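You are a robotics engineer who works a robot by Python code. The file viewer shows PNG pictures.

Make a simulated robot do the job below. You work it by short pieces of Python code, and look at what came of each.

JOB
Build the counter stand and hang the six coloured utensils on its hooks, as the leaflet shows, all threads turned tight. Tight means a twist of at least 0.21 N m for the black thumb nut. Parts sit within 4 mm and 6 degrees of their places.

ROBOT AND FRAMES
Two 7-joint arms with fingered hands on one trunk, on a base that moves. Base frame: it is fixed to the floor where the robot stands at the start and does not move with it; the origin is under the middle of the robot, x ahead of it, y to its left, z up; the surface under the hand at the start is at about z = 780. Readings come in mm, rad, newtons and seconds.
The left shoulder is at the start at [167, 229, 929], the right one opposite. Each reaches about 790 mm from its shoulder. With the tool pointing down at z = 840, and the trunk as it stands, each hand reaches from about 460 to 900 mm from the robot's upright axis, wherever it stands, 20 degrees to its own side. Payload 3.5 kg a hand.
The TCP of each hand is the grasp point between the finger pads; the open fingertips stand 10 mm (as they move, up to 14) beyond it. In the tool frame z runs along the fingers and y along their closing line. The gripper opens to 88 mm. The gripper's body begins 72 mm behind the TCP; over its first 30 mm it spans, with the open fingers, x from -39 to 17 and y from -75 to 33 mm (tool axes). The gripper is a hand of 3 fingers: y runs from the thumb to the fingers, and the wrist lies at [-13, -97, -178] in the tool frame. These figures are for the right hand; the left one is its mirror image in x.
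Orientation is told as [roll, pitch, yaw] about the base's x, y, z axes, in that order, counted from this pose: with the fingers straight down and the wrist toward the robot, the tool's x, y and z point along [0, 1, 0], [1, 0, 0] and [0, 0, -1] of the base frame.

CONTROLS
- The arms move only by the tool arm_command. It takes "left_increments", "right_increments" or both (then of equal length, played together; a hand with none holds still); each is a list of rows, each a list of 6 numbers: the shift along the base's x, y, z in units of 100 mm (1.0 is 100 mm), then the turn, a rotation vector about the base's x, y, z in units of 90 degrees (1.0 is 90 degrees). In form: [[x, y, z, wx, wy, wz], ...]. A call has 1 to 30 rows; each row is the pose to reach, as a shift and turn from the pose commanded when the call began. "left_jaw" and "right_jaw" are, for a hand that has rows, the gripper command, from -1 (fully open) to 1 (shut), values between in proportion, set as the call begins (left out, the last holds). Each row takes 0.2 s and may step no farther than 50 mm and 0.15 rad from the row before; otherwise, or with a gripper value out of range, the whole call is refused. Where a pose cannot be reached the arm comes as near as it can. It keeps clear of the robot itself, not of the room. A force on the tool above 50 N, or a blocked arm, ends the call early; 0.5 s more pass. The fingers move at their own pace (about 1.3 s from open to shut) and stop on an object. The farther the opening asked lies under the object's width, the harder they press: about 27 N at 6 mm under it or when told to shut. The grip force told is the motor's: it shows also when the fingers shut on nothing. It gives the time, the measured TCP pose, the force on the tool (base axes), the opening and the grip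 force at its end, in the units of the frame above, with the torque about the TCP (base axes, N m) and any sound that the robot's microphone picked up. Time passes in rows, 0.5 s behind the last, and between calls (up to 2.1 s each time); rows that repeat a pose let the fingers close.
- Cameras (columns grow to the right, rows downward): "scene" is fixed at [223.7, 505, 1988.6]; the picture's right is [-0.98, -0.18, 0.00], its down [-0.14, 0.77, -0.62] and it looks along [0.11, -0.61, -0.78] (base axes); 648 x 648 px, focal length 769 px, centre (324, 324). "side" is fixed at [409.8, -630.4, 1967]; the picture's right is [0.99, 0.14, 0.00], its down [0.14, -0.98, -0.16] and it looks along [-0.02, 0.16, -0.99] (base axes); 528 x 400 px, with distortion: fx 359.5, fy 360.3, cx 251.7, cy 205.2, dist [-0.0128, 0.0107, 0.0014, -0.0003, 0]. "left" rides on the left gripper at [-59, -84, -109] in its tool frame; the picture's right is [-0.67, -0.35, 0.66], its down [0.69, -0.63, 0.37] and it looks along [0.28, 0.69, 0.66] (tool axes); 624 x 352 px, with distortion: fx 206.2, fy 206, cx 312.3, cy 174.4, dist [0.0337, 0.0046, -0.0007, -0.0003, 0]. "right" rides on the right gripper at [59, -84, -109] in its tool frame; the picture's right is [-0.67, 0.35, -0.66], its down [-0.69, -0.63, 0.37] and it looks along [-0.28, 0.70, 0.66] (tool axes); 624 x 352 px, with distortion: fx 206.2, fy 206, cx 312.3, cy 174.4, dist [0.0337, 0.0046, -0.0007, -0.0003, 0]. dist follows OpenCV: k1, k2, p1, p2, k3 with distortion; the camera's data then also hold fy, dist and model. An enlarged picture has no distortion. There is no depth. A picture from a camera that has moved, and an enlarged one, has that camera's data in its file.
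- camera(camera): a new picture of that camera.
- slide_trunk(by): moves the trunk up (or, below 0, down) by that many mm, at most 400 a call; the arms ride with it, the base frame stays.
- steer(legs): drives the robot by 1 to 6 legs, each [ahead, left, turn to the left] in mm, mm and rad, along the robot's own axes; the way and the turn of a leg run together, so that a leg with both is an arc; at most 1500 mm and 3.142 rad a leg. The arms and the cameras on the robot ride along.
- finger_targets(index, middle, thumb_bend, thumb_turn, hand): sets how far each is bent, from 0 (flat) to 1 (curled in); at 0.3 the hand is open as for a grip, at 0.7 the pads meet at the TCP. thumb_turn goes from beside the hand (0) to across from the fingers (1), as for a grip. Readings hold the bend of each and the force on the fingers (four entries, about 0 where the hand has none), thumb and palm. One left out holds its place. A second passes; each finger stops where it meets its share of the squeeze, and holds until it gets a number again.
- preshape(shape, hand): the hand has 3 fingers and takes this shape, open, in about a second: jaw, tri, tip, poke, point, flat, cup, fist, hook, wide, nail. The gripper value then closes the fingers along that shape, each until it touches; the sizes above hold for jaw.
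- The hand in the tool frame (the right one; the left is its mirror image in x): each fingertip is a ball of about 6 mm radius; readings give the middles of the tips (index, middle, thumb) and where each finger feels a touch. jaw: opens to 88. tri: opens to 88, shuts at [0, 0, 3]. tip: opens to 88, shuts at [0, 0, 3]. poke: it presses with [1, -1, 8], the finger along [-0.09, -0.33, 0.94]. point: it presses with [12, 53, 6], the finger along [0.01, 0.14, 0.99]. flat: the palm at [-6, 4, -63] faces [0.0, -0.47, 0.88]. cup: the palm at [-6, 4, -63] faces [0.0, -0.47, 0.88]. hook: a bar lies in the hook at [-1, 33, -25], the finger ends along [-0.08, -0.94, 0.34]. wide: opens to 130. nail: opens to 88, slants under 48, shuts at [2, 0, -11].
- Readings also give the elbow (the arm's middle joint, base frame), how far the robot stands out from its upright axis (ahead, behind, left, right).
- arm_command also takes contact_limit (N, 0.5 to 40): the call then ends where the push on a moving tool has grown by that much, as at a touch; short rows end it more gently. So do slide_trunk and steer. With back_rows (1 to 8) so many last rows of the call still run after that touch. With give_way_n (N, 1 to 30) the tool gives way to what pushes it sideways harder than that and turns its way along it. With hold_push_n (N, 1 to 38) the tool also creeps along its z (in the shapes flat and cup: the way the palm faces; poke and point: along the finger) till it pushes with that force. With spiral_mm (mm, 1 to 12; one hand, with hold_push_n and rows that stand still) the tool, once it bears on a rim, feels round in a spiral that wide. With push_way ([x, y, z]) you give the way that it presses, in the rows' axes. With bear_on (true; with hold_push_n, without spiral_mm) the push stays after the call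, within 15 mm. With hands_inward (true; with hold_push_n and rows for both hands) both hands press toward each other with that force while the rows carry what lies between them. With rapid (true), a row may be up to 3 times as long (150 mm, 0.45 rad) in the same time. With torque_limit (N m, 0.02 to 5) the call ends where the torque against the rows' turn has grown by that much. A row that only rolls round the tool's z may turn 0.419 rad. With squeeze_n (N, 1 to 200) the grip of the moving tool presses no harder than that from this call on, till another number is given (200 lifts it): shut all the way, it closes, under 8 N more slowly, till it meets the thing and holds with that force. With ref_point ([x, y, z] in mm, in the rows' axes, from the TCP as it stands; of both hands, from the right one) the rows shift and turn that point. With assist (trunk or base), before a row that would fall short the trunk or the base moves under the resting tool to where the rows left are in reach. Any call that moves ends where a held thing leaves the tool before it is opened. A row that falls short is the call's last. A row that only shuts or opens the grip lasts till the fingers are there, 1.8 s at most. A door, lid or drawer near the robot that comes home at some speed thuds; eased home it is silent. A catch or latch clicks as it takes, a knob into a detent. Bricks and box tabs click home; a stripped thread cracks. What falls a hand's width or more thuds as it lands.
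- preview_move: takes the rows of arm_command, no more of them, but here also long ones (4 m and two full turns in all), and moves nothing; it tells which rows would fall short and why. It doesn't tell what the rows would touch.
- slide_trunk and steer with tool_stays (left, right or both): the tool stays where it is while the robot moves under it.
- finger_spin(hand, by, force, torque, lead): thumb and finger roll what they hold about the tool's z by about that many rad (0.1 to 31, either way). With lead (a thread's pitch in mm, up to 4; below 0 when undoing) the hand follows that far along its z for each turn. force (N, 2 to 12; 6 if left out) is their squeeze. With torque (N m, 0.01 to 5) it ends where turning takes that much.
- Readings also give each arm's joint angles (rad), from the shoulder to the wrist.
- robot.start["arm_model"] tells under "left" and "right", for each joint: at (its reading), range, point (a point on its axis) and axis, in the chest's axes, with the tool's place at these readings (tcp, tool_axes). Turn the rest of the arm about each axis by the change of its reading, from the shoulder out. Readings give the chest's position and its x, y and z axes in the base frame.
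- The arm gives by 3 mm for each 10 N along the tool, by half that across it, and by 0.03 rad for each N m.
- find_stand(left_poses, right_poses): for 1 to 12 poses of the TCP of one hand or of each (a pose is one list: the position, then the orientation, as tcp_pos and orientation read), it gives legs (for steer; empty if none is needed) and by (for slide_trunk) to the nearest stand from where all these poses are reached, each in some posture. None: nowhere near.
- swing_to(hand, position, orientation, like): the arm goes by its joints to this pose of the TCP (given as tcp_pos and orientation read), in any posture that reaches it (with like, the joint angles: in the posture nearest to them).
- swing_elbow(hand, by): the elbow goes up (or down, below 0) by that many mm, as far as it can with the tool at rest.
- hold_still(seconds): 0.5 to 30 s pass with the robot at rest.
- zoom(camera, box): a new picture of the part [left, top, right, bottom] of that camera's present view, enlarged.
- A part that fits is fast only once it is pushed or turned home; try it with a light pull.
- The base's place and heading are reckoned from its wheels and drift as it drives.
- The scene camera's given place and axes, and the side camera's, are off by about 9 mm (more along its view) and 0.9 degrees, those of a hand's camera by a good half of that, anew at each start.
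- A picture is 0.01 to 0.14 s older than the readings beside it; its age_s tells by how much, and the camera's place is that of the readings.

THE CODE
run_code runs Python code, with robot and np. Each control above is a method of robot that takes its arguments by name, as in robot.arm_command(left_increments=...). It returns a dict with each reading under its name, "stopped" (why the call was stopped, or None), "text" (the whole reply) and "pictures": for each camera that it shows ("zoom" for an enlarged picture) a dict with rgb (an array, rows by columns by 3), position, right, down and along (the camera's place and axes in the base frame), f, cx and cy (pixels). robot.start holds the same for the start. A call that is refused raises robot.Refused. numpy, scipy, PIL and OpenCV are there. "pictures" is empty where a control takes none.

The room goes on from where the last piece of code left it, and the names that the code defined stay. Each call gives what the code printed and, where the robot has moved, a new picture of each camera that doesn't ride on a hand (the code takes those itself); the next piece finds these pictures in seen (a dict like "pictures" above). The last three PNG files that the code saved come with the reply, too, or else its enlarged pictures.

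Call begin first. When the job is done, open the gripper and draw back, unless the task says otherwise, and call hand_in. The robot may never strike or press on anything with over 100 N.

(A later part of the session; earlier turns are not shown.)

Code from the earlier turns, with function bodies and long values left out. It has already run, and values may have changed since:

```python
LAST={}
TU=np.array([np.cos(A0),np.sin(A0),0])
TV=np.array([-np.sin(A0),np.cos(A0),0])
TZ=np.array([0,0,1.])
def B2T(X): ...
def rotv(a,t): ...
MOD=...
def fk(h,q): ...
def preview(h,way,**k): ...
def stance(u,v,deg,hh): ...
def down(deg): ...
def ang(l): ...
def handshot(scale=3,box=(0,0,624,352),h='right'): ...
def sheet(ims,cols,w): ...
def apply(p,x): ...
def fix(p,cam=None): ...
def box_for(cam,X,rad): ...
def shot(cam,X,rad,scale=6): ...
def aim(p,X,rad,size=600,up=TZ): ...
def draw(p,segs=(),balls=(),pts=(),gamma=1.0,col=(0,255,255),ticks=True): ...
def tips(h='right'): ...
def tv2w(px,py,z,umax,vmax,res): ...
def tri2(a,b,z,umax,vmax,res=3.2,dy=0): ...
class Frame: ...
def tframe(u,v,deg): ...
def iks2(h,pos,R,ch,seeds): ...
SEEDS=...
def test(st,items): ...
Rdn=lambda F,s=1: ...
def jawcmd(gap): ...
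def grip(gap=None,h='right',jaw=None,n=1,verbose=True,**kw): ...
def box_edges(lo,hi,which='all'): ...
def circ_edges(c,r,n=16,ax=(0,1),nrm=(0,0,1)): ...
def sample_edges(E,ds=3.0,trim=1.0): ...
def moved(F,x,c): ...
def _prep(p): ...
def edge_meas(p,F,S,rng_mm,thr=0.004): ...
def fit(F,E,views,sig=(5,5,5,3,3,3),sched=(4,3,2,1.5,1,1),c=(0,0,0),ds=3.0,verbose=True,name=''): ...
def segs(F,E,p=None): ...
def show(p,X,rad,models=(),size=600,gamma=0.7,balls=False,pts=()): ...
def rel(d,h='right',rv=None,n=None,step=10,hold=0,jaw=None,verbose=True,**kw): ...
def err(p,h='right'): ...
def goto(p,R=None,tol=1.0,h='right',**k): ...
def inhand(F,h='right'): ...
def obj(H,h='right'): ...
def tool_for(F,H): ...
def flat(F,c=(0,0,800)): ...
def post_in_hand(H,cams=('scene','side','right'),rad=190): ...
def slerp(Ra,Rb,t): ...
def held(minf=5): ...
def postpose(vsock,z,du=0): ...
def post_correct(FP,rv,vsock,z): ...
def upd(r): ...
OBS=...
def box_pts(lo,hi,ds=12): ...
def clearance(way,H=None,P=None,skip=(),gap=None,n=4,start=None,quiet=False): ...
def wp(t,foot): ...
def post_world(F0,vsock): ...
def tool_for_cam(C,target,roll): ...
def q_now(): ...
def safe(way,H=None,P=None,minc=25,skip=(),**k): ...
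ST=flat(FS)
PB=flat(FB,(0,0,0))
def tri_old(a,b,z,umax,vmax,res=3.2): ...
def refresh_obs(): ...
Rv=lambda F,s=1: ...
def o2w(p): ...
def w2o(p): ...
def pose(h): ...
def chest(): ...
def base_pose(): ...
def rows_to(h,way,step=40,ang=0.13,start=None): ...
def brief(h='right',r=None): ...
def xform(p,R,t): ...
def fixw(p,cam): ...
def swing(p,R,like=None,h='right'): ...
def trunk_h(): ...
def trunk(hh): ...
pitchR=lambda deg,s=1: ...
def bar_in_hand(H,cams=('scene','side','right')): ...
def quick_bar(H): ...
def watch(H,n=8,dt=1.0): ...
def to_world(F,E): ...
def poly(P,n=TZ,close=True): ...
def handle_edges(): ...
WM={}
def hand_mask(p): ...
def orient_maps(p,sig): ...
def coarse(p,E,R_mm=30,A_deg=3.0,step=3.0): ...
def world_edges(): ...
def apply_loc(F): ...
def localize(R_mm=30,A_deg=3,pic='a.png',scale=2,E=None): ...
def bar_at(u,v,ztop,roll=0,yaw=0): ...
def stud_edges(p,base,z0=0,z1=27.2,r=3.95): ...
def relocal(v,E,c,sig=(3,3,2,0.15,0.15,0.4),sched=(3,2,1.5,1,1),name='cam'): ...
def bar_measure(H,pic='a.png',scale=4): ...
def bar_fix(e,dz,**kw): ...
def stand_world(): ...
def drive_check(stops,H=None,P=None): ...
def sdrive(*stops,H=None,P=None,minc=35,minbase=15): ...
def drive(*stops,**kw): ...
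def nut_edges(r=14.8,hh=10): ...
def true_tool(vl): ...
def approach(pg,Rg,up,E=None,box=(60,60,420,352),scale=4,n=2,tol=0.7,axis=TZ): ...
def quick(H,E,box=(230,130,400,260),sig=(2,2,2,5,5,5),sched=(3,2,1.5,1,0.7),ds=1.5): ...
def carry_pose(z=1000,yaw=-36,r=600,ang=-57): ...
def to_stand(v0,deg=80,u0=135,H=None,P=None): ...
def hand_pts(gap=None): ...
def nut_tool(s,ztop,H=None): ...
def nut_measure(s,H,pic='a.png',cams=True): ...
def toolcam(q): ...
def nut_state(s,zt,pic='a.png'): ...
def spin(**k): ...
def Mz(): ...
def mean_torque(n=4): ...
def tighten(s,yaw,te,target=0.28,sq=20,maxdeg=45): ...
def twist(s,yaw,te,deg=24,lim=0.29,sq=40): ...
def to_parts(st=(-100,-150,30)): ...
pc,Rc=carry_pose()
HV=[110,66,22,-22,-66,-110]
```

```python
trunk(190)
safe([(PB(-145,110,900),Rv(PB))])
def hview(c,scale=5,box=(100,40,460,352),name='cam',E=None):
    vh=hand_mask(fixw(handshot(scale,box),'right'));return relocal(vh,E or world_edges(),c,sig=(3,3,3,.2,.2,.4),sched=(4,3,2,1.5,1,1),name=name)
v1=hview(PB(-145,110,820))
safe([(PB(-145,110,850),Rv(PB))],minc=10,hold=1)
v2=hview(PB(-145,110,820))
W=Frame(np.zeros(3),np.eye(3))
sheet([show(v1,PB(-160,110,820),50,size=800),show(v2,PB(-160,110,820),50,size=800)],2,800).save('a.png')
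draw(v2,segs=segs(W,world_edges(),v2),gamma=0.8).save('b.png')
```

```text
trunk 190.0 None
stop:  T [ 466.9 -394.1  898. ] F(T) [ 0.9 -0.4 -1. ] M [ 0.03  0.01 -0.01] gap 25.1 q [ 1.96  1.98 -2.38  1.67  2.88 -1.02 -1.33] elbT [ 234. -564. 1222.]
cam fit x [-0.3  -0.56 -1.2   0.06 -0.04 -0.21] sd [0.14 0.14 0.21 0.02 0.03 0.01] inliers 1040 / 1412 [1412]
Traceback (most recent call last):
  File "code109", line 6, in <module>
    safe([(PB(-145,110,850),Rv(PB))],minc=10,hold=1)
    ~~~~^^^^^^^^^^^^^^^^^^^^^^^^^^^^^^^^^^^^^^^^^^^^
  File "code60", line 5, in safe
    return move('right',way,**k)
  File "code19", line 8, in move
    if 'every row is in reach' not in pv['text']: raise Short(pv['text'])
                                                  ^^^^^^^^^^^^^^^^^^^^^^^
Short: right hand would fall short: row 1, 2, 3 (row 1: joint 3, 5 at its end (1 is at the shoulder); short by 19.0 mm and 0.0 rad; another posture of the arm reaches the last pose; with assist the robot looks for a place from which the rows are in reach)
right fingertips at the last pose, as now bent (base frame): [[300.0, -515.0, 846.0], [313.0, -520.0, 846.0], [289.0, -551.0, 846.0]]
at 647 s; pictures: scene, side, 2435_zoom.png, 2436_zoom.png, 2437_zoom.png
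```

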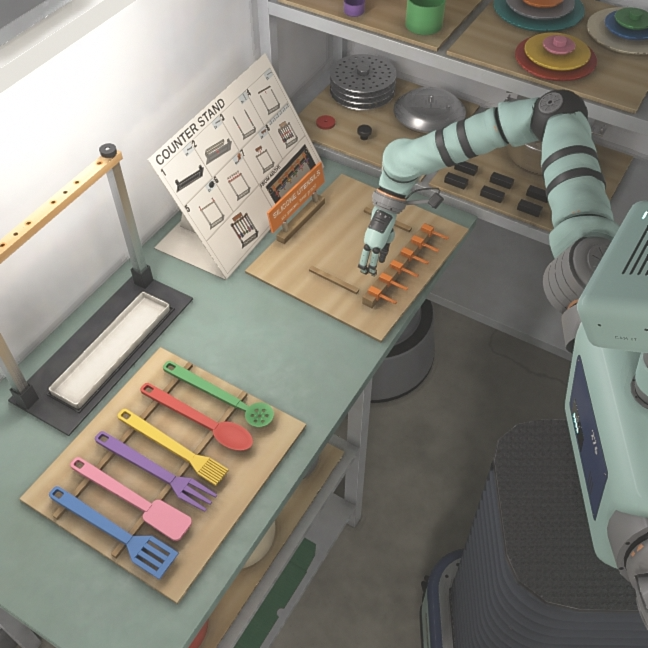

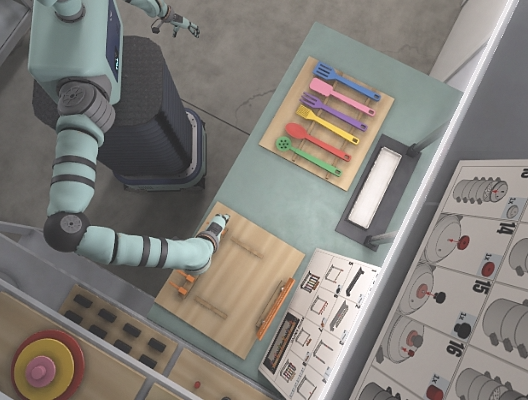

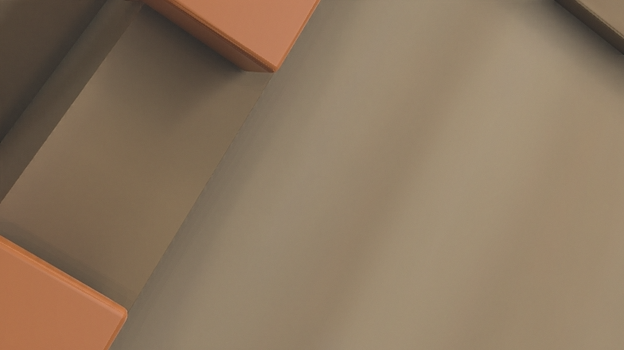

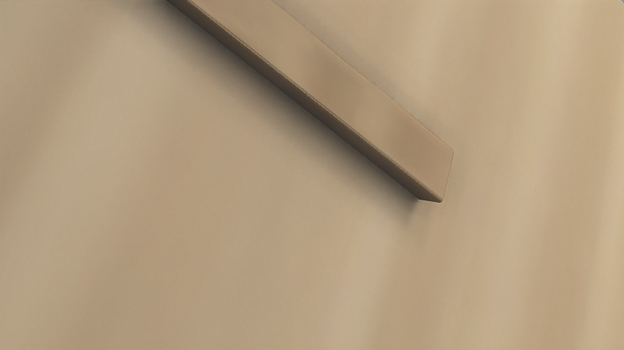

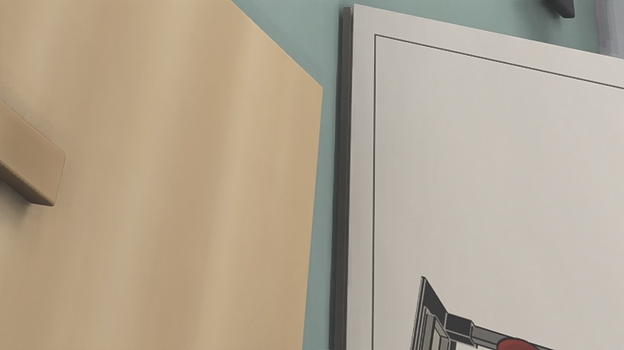

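```python
np.set_printoptions(linewidth=200)
print(MOD['right']['rng'].T)
def sols(st,p,R,n=5):
    for m,q,el in iks2('right',p,R,stance(*st),SEEDS)[:n]: print('   %.2f'%m,q.round(2),B2T(el).round(0))
print('pick');sols((*base_pose(),190),PB(-145,110,820),Rv(PB),8)
print('pick5');sols((*base_pose(),190),PB(-145,-110,820),Rv(PB),8)
for st,v in [((140,-200,80,200),145),((140,-200,80,200),0),((140,-280,80,200),-145),((140,-100,80,200),145)]:
    print('place',st,v);sols(st,ST(-5,v,1133),Rv(ST),5)
sheet([show(v1,PB(-160,110,820),50,size=800),show(v1,PB(-160,66,820),50,size=800)],2,800).save('a.png')
```

```text
[[-1.15 -0.4  -2.57  0.03 -2.86 -2.86 -3.  ]
 [ 2.97  2.57  2.57  2.51  2.86  2.86  3.  ]]
pick
   0.86 [ 0.12  1.71 -0.57  1.56 -0.84  0.94  1.29] [ 248. -570. 1154.]
   0.85 [ 0.14  1.71 -0.59  1.56 -0.82  0.94  1.28] [ 249. -569. 1155.]
   0.79 [ 0.52  1.78 -1.07  1.58 -0.64  0.88  1.18] [ 260. -558. 1176.]
   0.37 [-0.1   1.49 -0.11  1.55  2.5  -1.15 -1.07] [ 223. -585. 1099.]
   0.03 [ 0.17  1.72 -0.63  1.57  2.83 -0.93 -1.37] [ 250. -568. 1158.]
   0.03 [ 0.17  1.72 -0.64  1.57  2.83 -0.93 -1.38] [ 250. -568. 1158.]
   0.03 [ 0.17  1.72 -0.64  1.57  2.83 -0.93 -1.38] [ 250. -568. 1158.]
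   0.03 [ 0.17  1.72 -0.64  1.57  2.83 -0.93 -1.38] [ 250. -568. 1158.]
pick5
   0.74 [ 0.49  1.66 -1.45  0.77 -0.47  1.65  0.32] [ 262. -561. 1135.]
   0.72 [ 0.06  1.59 -0.68  0.76 -0.86  1.68  0.46] [ 239. -577. 1115.]
   0.71 [-0.07  1.48 -0.26  0.74 -1.2   1.76  0.53] [ 226. -583. 1093.]
   0.03 [-0.09  1.39  0.    0.74  2.83 -1.85 -1.41] [ 218. -584. 1075.]
place (140, -200, 80, 200) 145
   0.40 [ 1.42  1.58 -0.87  0.44  2.46 -1.83 -0.35] [ 670. -100. 1224.]
   0.40 [ 1.32  1.53 -0.52  0.43  2.25 -1.91 -0.3 ] [ 670.  -95. 1216.]
   0.40 [ 1.3   1.51 -0.4   0.43  2.16 -1.95 -0.28] [ 670.  -93. 1213.]
   0.39 [ 1.3   1.52 -0.42  0.43  2.18 -1.94 -0.28] [ 670.  -93. 1214.]
   0.39 [ 1.42  1.58 -0.88  0.44  2.47 -1.83 -0.35] [ 670. -101. 1224.]
place (140, -200, 80, 200) 0
   0.34 [ 0.06  2.23 -0.86  0.83 -0.3   1.57  1.33] [ 640. -200. 1305.]
   0.24 [-0.3   2.32 -0.9   0.81  0.08  1.64  1.15] [ 632. -168. 1314.]
   0.03 [ 1.78  2.08 -1.66  0.89  2.83 -1.71 -0.48] [ 664. -242. 1246.]
   0.03 [ 1.78  2.08 -1.66  0.89  2.83 -1.71 -0.48] [ 664. -242. 1246.]
   0.03 [ 1.78  2.08 -1.66  0.89  2.83 -1.71 -0.48] [ 664. -242. 1246.]
place (140, -280, 80, 200) -145
   0.33 [ 0.56  2.24 -1.27  0.88 -0.46  1.64  1.25] [ 636. -321. 1304.]
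   0.28 [ 0.06  2.29 -1.21  0.87 -0.06  1.69  1.05] [ 631. -287. 1318.]
   0.03 [ 1.87  2.2  -1.68  0.89  2.83 -1.84 -0.5 ] [ 655. -356. 1237.]
   0.03 [ 1.87  2.2  -1.68  0.89  2.83 -1.84 -0.5 ] [ 655. -356. 1237.]
   0.03 [ 1.87  2.2  -1.68  0.89  2.83 -1.84 -0.5 ] [ 655. -356. 1237.]
place (140, -100, 80, 200) 145
   0.30 [-0.37  2.26 -0.57  0.73 -0.14  1.57  1.35] [ 640.  -63. 1300.]
   0.20 [-0.58  2.36 -0.73  0.72  0.2   1.65  1.19] [ 632.  -37. 1303.]
   0.03 [ 1.66  1.98 -1.56  0.85  2.83 -1.65 -0.46] [ 669. -112. 1249.]
   0.03 [ 1.66  1.98 -1.56  0.85  2.83 -1.65 -0.46] [ 669. -112. 1249.]
   0.03 [ 1.67  1.98 -1.57  0.85  2.83 -1.65 -0.46] [ 669. -112. 1249.]
at 647 s; pictures: a.png
```

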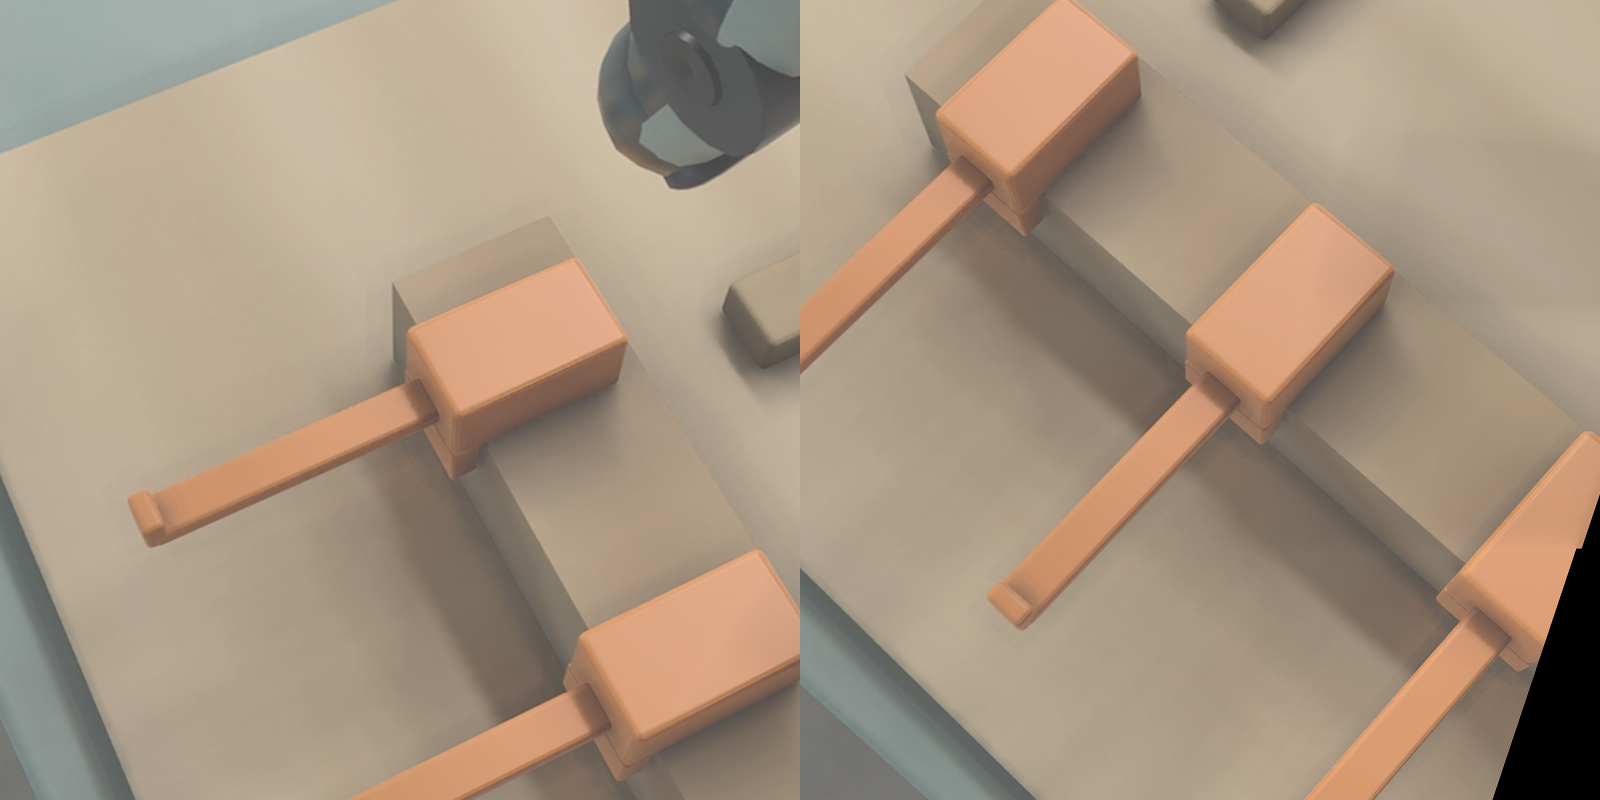

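```python
pu=PB(-190,110,1010)
sols((*base_pose(),190),pu,Rv(PB),4)
o=iks2('right',pu,Rv(PB),stance(*base_pose(),190),SEEDS+[np.array([0.3,2,-0.8,1.8,-0.8,0.9,1.3])] if isinstance(SEEDS,list) else SEEDS)
print(preview('right',[(pu,Rv(PB))]))
print(preview('right',[(pu,down(50))]))
```

```text
   0.24 [ 0.56  2.32 -0.97  1.87 -0.46  1.12  1.16] [ 179. -538. 1317.]
   0.04 [ 1.65  2.23 -1.72  1.89  2.82 -1.31 -0.91] [ 165. -589. 1236.]
   0.03 [ 0.04  2.53 -0.77  1.85  0.02  1.16  0.75] [ 204. -467. 1362.]
   0.03 [ 1.62  2.23 -1.7   1.89  2.83 -1.3  -0.92] [ 165. -589. 1238.]
every row is in reach
right fingertips at the last pose, as now bent (base frame): [[259.0, -497.0, 1006.0], [271.0, -502.0, 1006.0], [248.0, -534.0, 1006.0]]
every row is in reach
right fingertips at the last pose, as now bent (base frame): [[270.0, -503.0, 1006.0], [277.0, -515.0, 1006.0], [239.0, -525.0, 1006.0]]
at 647 s; pictures: scene, side
```

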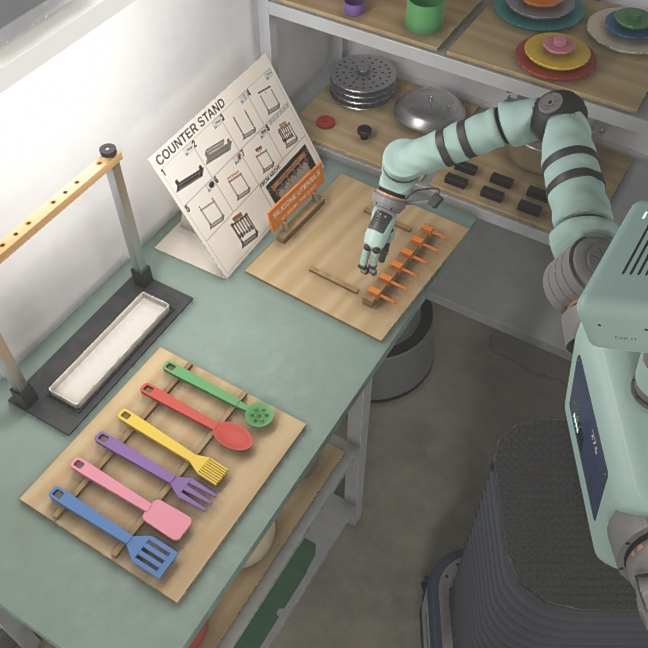

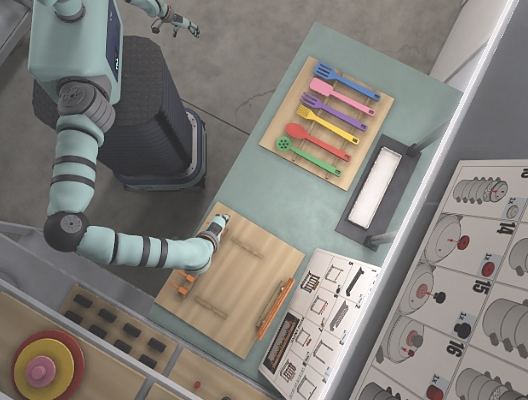

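```python
pu=PB(-190,130,990)
safe([(pu,Rv(PB))])
def joint_path(q1,n=12):
    q0=np.array(LAST['right_joint angles']);ch=stance(*base_pose(),trunk_h());way=[]
    for t in np.linspace(0,1,n+1)[1:]:
        f=fk('right',q0+(q1-q0)*t);p=ch[0]+f[0]@ch[1];R=ch[1].T@f[1];way.append((p,R));print(B2T(p).round(0),B2T(R[:,2]).round(2),B2T(ch[0]+f[2][3]@ch[1]).round(0))
    return way
o=[x for x in iks2('right',pu,Rv(PB),stance(*base_pose(),190),SEEDS) if x[1][5]>0];print(o[0])
way=joint_path(o[0][1]);clearance(way)
```

```text
stop:  T [ 422.  -371.   987.4] F(T) [ 0.4 -0.2  0.2] M [-0.02 -0.03 -0.02] gap 25.1 q [ 1.96  2.23 -2.    1.94  2.66 -1.27 -0.81] elbT [ 174. -592. 1212.]
(np.float64(0.26802158623632266), array([ 0.43,  2.3 , -0.86,  1.91, -0.39,  1.01,  1.19]), array([ -10.12, -565.87, 1315.43]))
[ 455. -406.  980.] [ 0.07 -0.13 -0.99] [ 167. -594. 1220.]
[ 490. -436.  984.] [ 0.17 -0.23 -0.96] [ 163. -592. 1230.]
[ 522. -459.  998.] [ 0.28 -0.29 -0.92] [ 160. -590. 1240.]
[ 550. -471. 1020.] [ 0.4  -0.31 -0.86] [ 159. -586. 1250.]
[ 571. -470. 1044.] [ 0.53 -0.29 -0.8 ] [ 158. -582. 1261.]
[ 582. -455. 1064.] [ 0.63 -0.23 -0.74] [ 160. -577. 1271.]
[ 582. -430. 1076.] [ 0.69 -0.12 -0.72] [ 162. -571. 1281.]
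[ 569. -400. 1075.] [ 0.68  0.01 -0.73] [ 166. -564. 1290.]
[ 544. -374. 1061.] [ 0.6   0.11 -0.79] [ 171. -557. 1298.]
[ 509. -358. 1039.] [ 0.44  0.16 -0.88] [ 177. -549. 1305.]
[ 467. -357. 1012.] [ 0.23  0.12 -0.96] [ 185. -540. 1311.]
[ 423. -371.  989.] [-0.  0. -1.] [ 193. -532. 1315.]
clearance [('hooks', (145.0, 'hand0', np.float64(1.0))), ('rail', (156.6, 'hand0', np.float64(1.0))), ('board', (170.0, 'hand0', np.float64(1.0))), ('table', (186.7, 'hand0', np.float64(1.0)))]
at 648 s; pictures: scene, side
```

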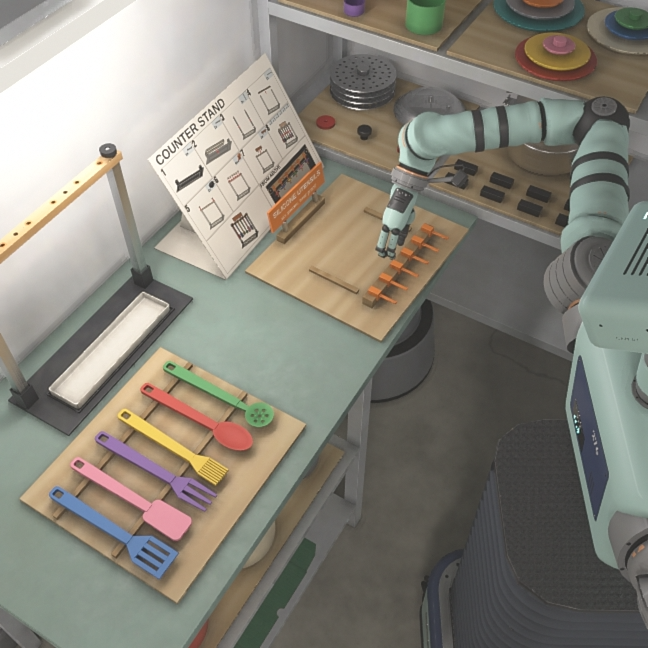

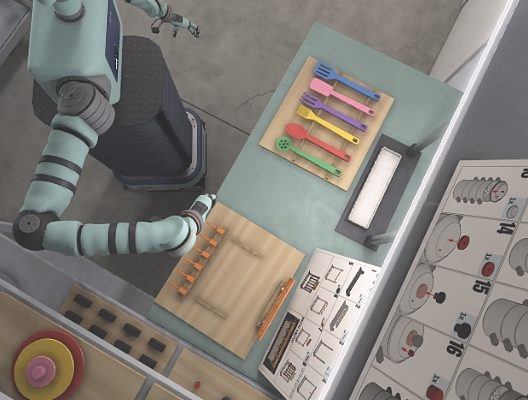

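```python
swing(pu,Rv(PB),like=o[0][1])
safe([(PB(-145,110,900),Rv(PB)),(PB(-145,110,850),Rv(PB))],minc=10,hold=1)
v2=hview(PB(-145,110,820))
safe([(PB(-215,110,850),Rv(PB))],minc=10,hold=1)
v3=hview(PB(-145,110,820),box=(100,0,520,352))
W=Frame(np.zeros(3),np.eye(3))
sheet([show(v2,PB(-160,110,820),45,size=800),show(v3,PB(-160,110,820),45,size=800)],2,800).save('a.png')
draw(v3,segs=segs(W,world_edges(),v3),gamma=0.8).save('b.png')
```

```text
stop:  T [ 422.6 -371.4  989.4] F(T) [-0.1 -0.4  0.2] M [-0.03 -0.02  0.01] gap 25.0 q [ 0.43  2.31 -0.87  1.92 -0.37  1.    1.17] elbT [ 194. -528. 1320.]
stop:  T [ 467.2 -392.5  847.5] F(T) [ 0.2  0.2 -0.3] M [-0.01  0.01  0.02] gap 25.0 q [ 0.28  1.83 -0.78  1.62 -0.68  0.93  1.23] elbT [ 254. -565. 1194.]
cam fit x [-0.37 -0.78 -2.03  0.11 -0.   -0.12] sd [0.17 0.18 0.21 0.02 0.03 0.02] inliers 921 / 1441 [1441]
stop:  T [ 397.7 -392.2  848. ] F(T) [ 0.1  0.1 -0.2] M [ 0.01  0.01 -0.03] gap 25.0 q [ 0.16  2.05 -0.89  1.92 -0.24  0.68  0.97] elbT [ 236. -549. 1254.]
cam fit x [ 0.25  0.5   0.78  0.08 -0.   -0.19] sd [0.23 0.2  0.29 0.02 0.04 0.02] inliers 712 / 1034 [1034]
at 654 s; pictures: scene, side, a.png
```

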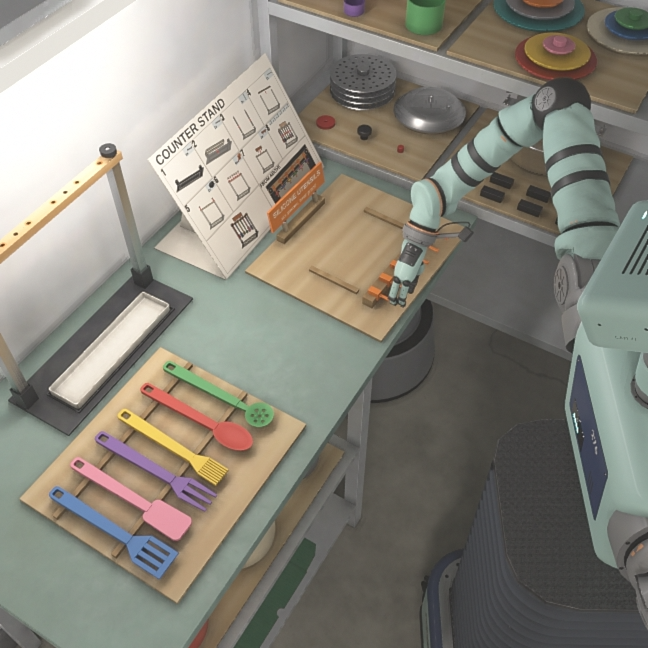

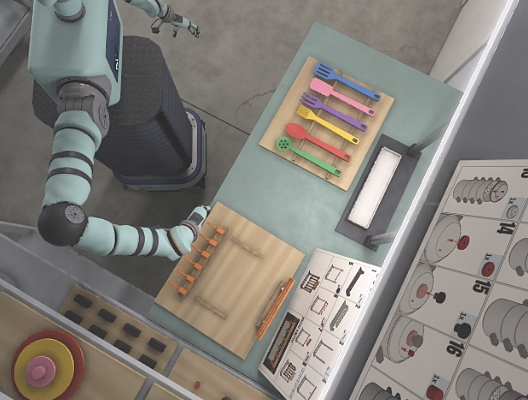

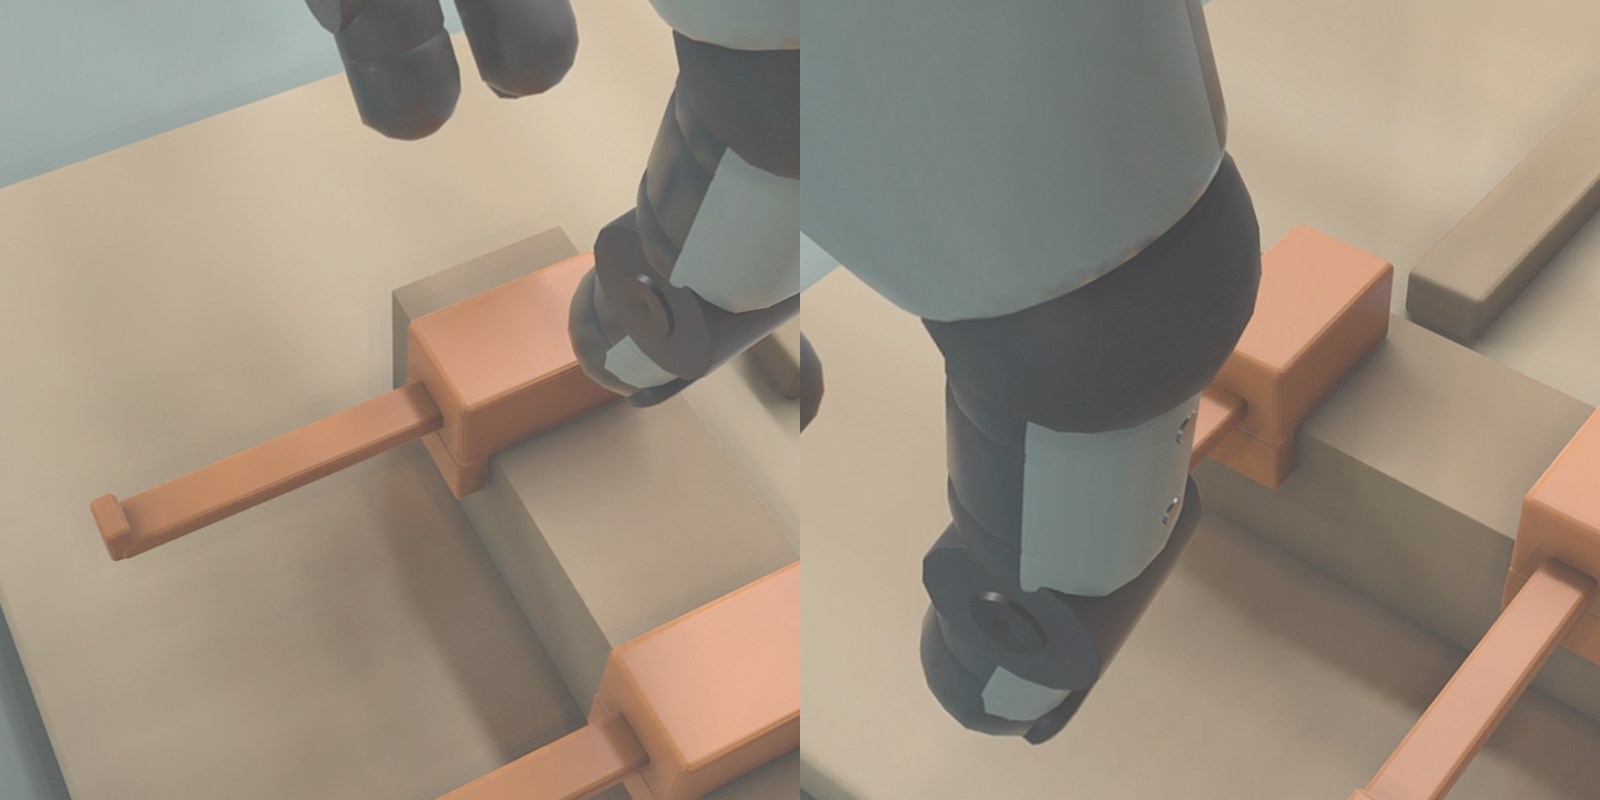

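```python
def hook_E(P):
    xb,xf,w,h,lt,ld,aw,a0,a1,xt,sl,tt,th=P;c=0.3
    E=[];X,Y,Z=np.eye(3);A=lambda *a:np.array(a,float)
    w=w-c;h=h-c;xf=xf+c;xb=xb-c
    E+=[(A(xf,s*w,h),A(xb,s*w,h),Z,s*Y) for s in(1,-1)]+[(A(xf,-w,h),A(xf,w,h),Z,-X),(A(xb,-w,h),A(xb,w,h),Z,X)]
    E+=[(A(xb,s*w,0),A(xb,s*w,h),X,s*Y) for s in(1,-1)]+[(A(xf,s*w,-ld),A(xf,s*w,h),-X,s*Y) for s in(1,-1)]
    E+=[(A(xf+lt,s*w,0),A(xb,s*w,0),s*Y,s*Y) for s in(1,-1)]+[(A(xf+lt,s*w,0),A(xf+lt,s*w,-ld),s*Y,s*Y) for s in(1,-1)]
    E+=[(A(xf,s*w,-ld),A(xf+lt,s*w,-ld),s*Y,s*Y) for s in(1,-1)]+[(A(xf,-w,-ld),A(xf,w,-ld),-X,-X)]
    r=sl*(xf-xt)
    for s in(1,-1):
        E+=[(A(xf-1,s*aw,a1),A(xt+tt+1.5,s*aw,a1+r),Z,s*Y),(A(xf-1,s*aw,a0),A(xt+1,s*aw,a0+r),s*Y,-Z)]
    E+=poly([(xt,-aw,a1+r+th),(xt+tt,-aw,a1+r+th),(xt+tt,aw,a1+r+th),(xt,aw,a1+r+th)])
    return E
def pfit(fn,p0,sig,views,sched=(2,1.5,1,0.8,0.6),ds=1.5):
    p=np.array(p0,float);p0=p.copy();sig=np.array(sig,float);W=Frame(np.zeros(3),np.eye(3))
    for rg in sched:
        E=fn(p);ts=[]
        for k,(a,b,n1,n2) in enumerate(E):
            L=np.linalg.norm(b-a);ts+=[(k,t) for t in([0.5] if L<2+ds else np.linspace(1/L,1-1/L,int((L-2)/ds)+1))]
        K=np.array([k for k,t in ts]);Tt=np.array([t for k,t in ts])[:,None]
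        def pts(E):
            a=np.array([e[0] for e in E])[K];b=np.array([e[1] for e in E])[K];return a+(b-a)*Tt,(b-a)/np.linalg.norm(b-a,axis=1)[:,None]
        Pp,D=pts(E);S=(Pp,D,np.array([e[2] for e in E])[K],np.array([e[3] for e in E])[K])
        ms=[edge_meas(v,W,S,rg) for v in views];ms=[m for m in ms if len(m[0])]
        idx,Y,N,g=[np.concatenate([m[j] for m in ms]) for j in(0,1,2,4)];w0=np.minimum(g/0.04,1)
        rs=lambda p:((pts(fn(p))[0][idx]-Y)*N).sum(1)
        for it in range(3):
            r=rs(p);J=np.stack([(rs(p+np.eye(len(p))[k]*1e-3)-r)/1e-3 for k in range(len(p))],1);w=w0/(1+(r/(rg*0.3))**2)**2/0.5**2
            Hh=J.T@(J*w[:,None])+np.diag(1/sig**2);p=p-np.linalg.solve(Hh,J.T@(w*r)+(p-p0)/sig**2)
    r=rs(p);print('inl',(np.abs(r)<0.3).sum(),len(r));return p,np.sqrt(np.diag(np.linalg.inv(Hh)))
P0=[8,-16.5,7,12,3.5,7,2.8,4,7,-57,0.0,2.5,2.5]
E_hook=hook_E(P0)
HK=[Frame(PB(-140,v,812.7),PB.R) for v in HV]
for i in range(3):
    HK[i]=fit(HK[i],E_hook,[v1,v2,v3],sig=(2,2,.5,.3,.3,3),sched=(3,2,1.5,1,0.7),ds=1.5,name='h%d'%i)
sheet([show(v,HK[i](-20,0,5),45,[(HK[i],E_hook)]) for i in(0,1) for v in(v1,v2,v3)],3,600).save('a.png')
```

```text
h0 fit x [ 0.25 -0.29 -0.07 -0.    0.01  0.59] sd [0.17 0.23 0.41 0.29 0.28 0.27] inliers 345 / 385 [183, 140, 62]
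h1 fit x [ 0.92 -0.58  0.06 -0.02  0.03  0.14] sd [0.2  0.12 0.31 0.28 0.28 0.18] inliers 496 / 549 [183, 183, 183]
h2 fit x [ 0.24 -0.35  0.02 -0.    0.02  0.48] sd [0.24 0.19 0.49 0.3  0.29 0.36] inliers 145 / 151 [97, 54]
at 654 s; pictures: a.png
```

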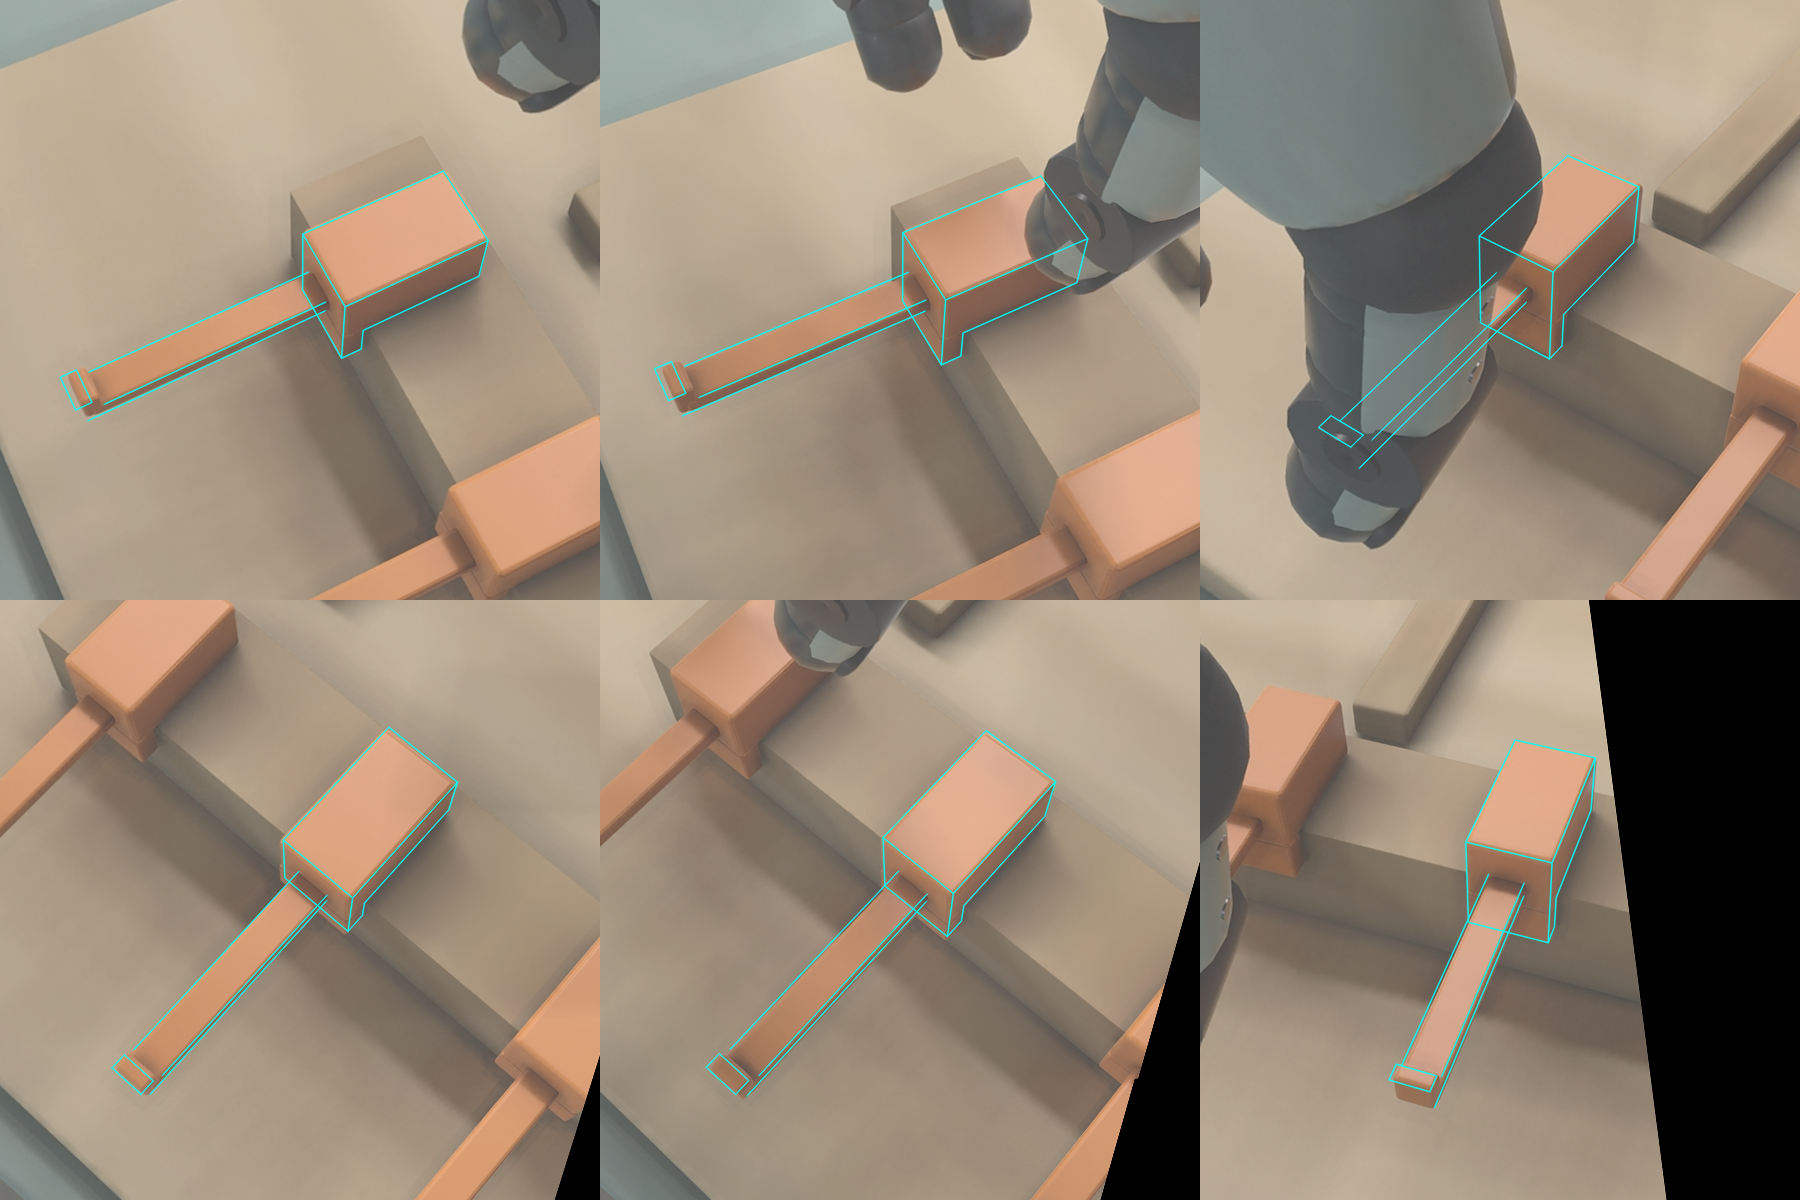

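```python
sc=shot('scene',PB(-160,66,815),110)
def fn(p):
    E=hook_E(p[:13]);out=[]
    for i in range(3):
        x=p[13+3*i:16+3*i];out+=to_world(Frame(PB(-140+x[0],HV[i]+x[1],812.7),rotv(TZ,np.radians(x[2]))@PB.R),E)
    return out
p0=np.r_[[8.2,-16.3,7,12,3.5,7,2.8,4,7,-55.5,0.0,2.5,3],[0.25,-.3,.6,.9,-.6,.1,.25,-.35,.5]]
sg=np.r_[[1,1,.5,1,1,1,.5,2,2,2,.05,1,2],[.5,1,2]*3]
pp,sd=pfit(fn,p0,sg,[v1,v2,v3])
for n,a,b in zip('xb,xf,w,h,lt,ld,aw,a0,a1,xt,sl,tt,th'.split(','),pp,sd): print(n,round(a,3),round(b,2))
print(pp[13:].round(2))
Ew=fn(pp)
sheet([show(v,HK[i](-20,0,5),45,[(W,Ew)]) for i,v in [(0,v1),(0,v2),(1,v3),(1,v2),(0,sc)]]+[show(sc,HK[0](-20,0,5),45)],3,600).save('a.png')
```

```text
inl 998 1069
xb 8.041 0.3
xf -16.637 0.27
w 7.082 0.04
h 12.437 0.2
lt 3.603 0.21
ld 7.2 0.34
aw 2.741 0.04
a0 3.552 0.32
a1 6.324 0.3
xt -56.275 0.31
sl -0.009 0.01
tt 2.902 0.2
th 2.608 0.49
[ 0.38 -0.39  0.01  0.44 -0.68 -0.11  0.4  -0.44  0.47]
at 654 s; pictures: a.png
```

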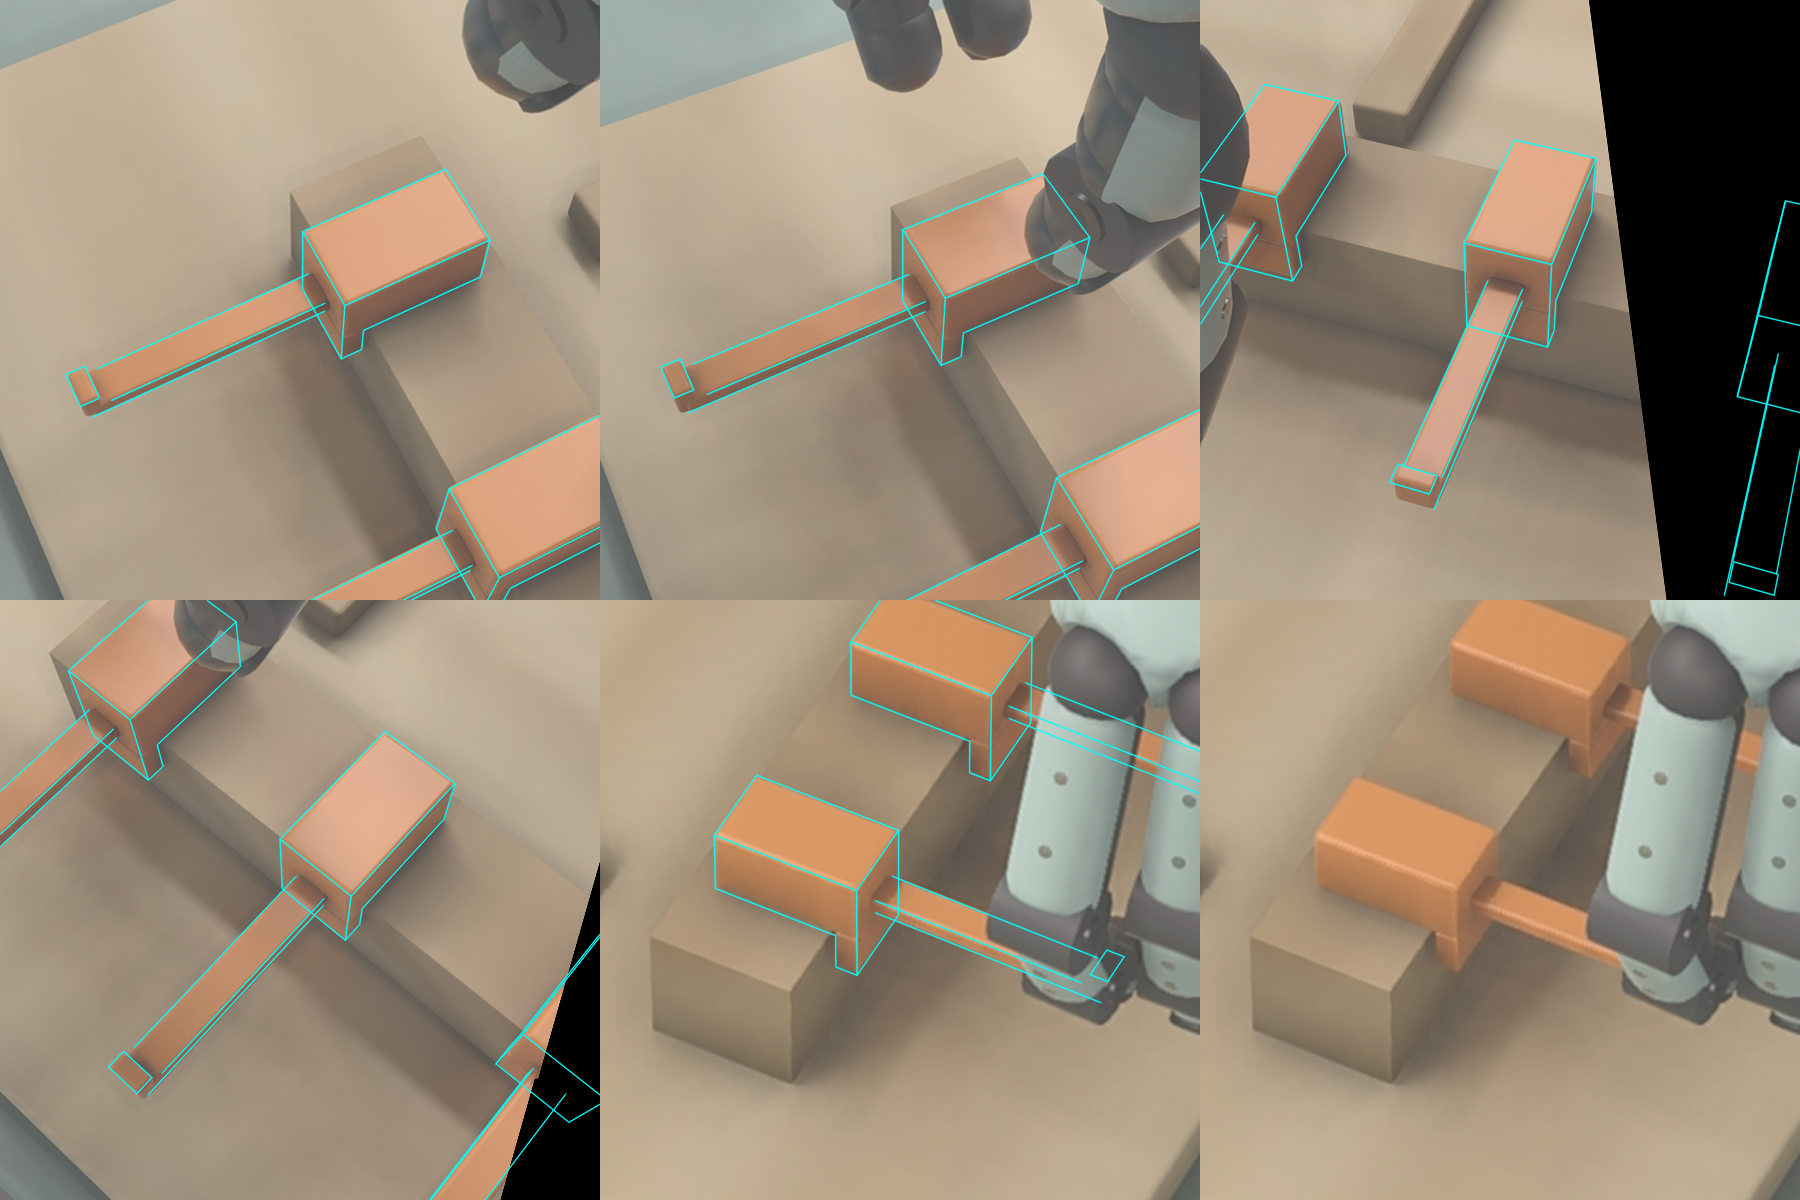

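```python
HP=[8.0,-16.6,7.05,12.3,3.6,7.1,2.75,3.55,6.35,-56.3,0.0,2.9,2.6]
E_hook=hook_E(HP)
HK=[Frame(PB(-139.6,v-0.5,812.7),PB.R) for v in HV]
for i in range(6): WM['hook%d'%i]=to_world(HK[i],E_hook)
P_hook=np.r_[box_pts((-16.6,-7,0),(8,7,12.3),7),box_pts((-56.3,-3,3.5),(-16.6,3,9),7),box_pts((-16.6,-7,-7),(-13,7,0),7),box_pts((-3,-3,-18),(3,3,0),7)]
def hook_view(i,pic='a.png',box=(100,60,420,352)):
    vl=hview(HK[i].O,4,box,name=None);vl['occl']=None
    pt,Rt=true_tool(vl);Fh=fit(HK[i],E_hook,[hand_mask(vl)],sig=(1,1,.3,.3,.3,2),sched=(2,1.5,1,0.7),ds=1.5,verbose=False)
    tp=[Fh.inv(pt+Rt@np.array(t)) for t in LAST['right_fingertips']]
    print('hook moved',Fh.x.round(2),Fh.n,Fh.ntot,'tool in hook',Fh.inv(pt).round(2),'tips',np.round(tp,1).tolist())
    if pic: sheet([show(vl,Fh(-15,0,5),48,[(Fh,E_hook)]),show(shot('scene',Fh(-15,0,5),55),Fh(-15,0,5),48)],2,700).save(pic)
    return Fh,pt,Rt
i=0;G_blk=np.array([-6.8,0,10.8])
pg=HK[i](*G_blk);Rg=Rv(PB)
safe([(pg+TZ*30,Rg)],minc=8)
d,vl=approach(pg,Rg,16,tol=0.6)
r=rel(d-TZ*16,step=3,contact_limit=2,hold=1)
Fh,pt,Rt=hook_view(i)
```

```text
stop:  T [ 465.  -393.8  852.5] F(T) [-0.3  1.2 -0.8] M [0.04 0.03 0.04] gap 25.0 q [ 0.22  1.85 -0.73  1.63 -0.65  0.92  1.21] elbT [ 250. -560. 1197.]
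goto err T [ 0.   1.5 -0.6] rot [-0.09  0.23  0.2 ] F [-0.2, -0.9, 0.3] q [ 0.23  1.81 -0.74  1.61 -0.7   0.91  1.24] None
  approach err T [-0.44  1.26  0.47] rot [-0.26  0.28  0.34] 836 1177 [0.14 0.09 0.18]
  approach err T [ 0.07 -0.13 -0.02] rot [-0.3   0.07  0.09] 861 1218 [0.14 0.09 0.18]
stop:  T [ 466.5 -393.3  822.1] F(T) [0. 0. 0.] M [ 0.01 -0.01 -0.05] gap 25.0 q [ 0.24  1.76 -0.75  1.58 -0.73  0.91  1.24] elbT [ 253. -564. 1175.]
hook moved [ 0.09  0.15 -0.01 -0.   -0.    0.27] 120 122 tool in hook [-6.32  0.29 12.01] tips [[-10.8, 19.3, 8.3], [3.2, 19.5, 9.6], [-6.7, -18.2, 9.2]]
at 658 s; pictures: scene, side, a.png
```

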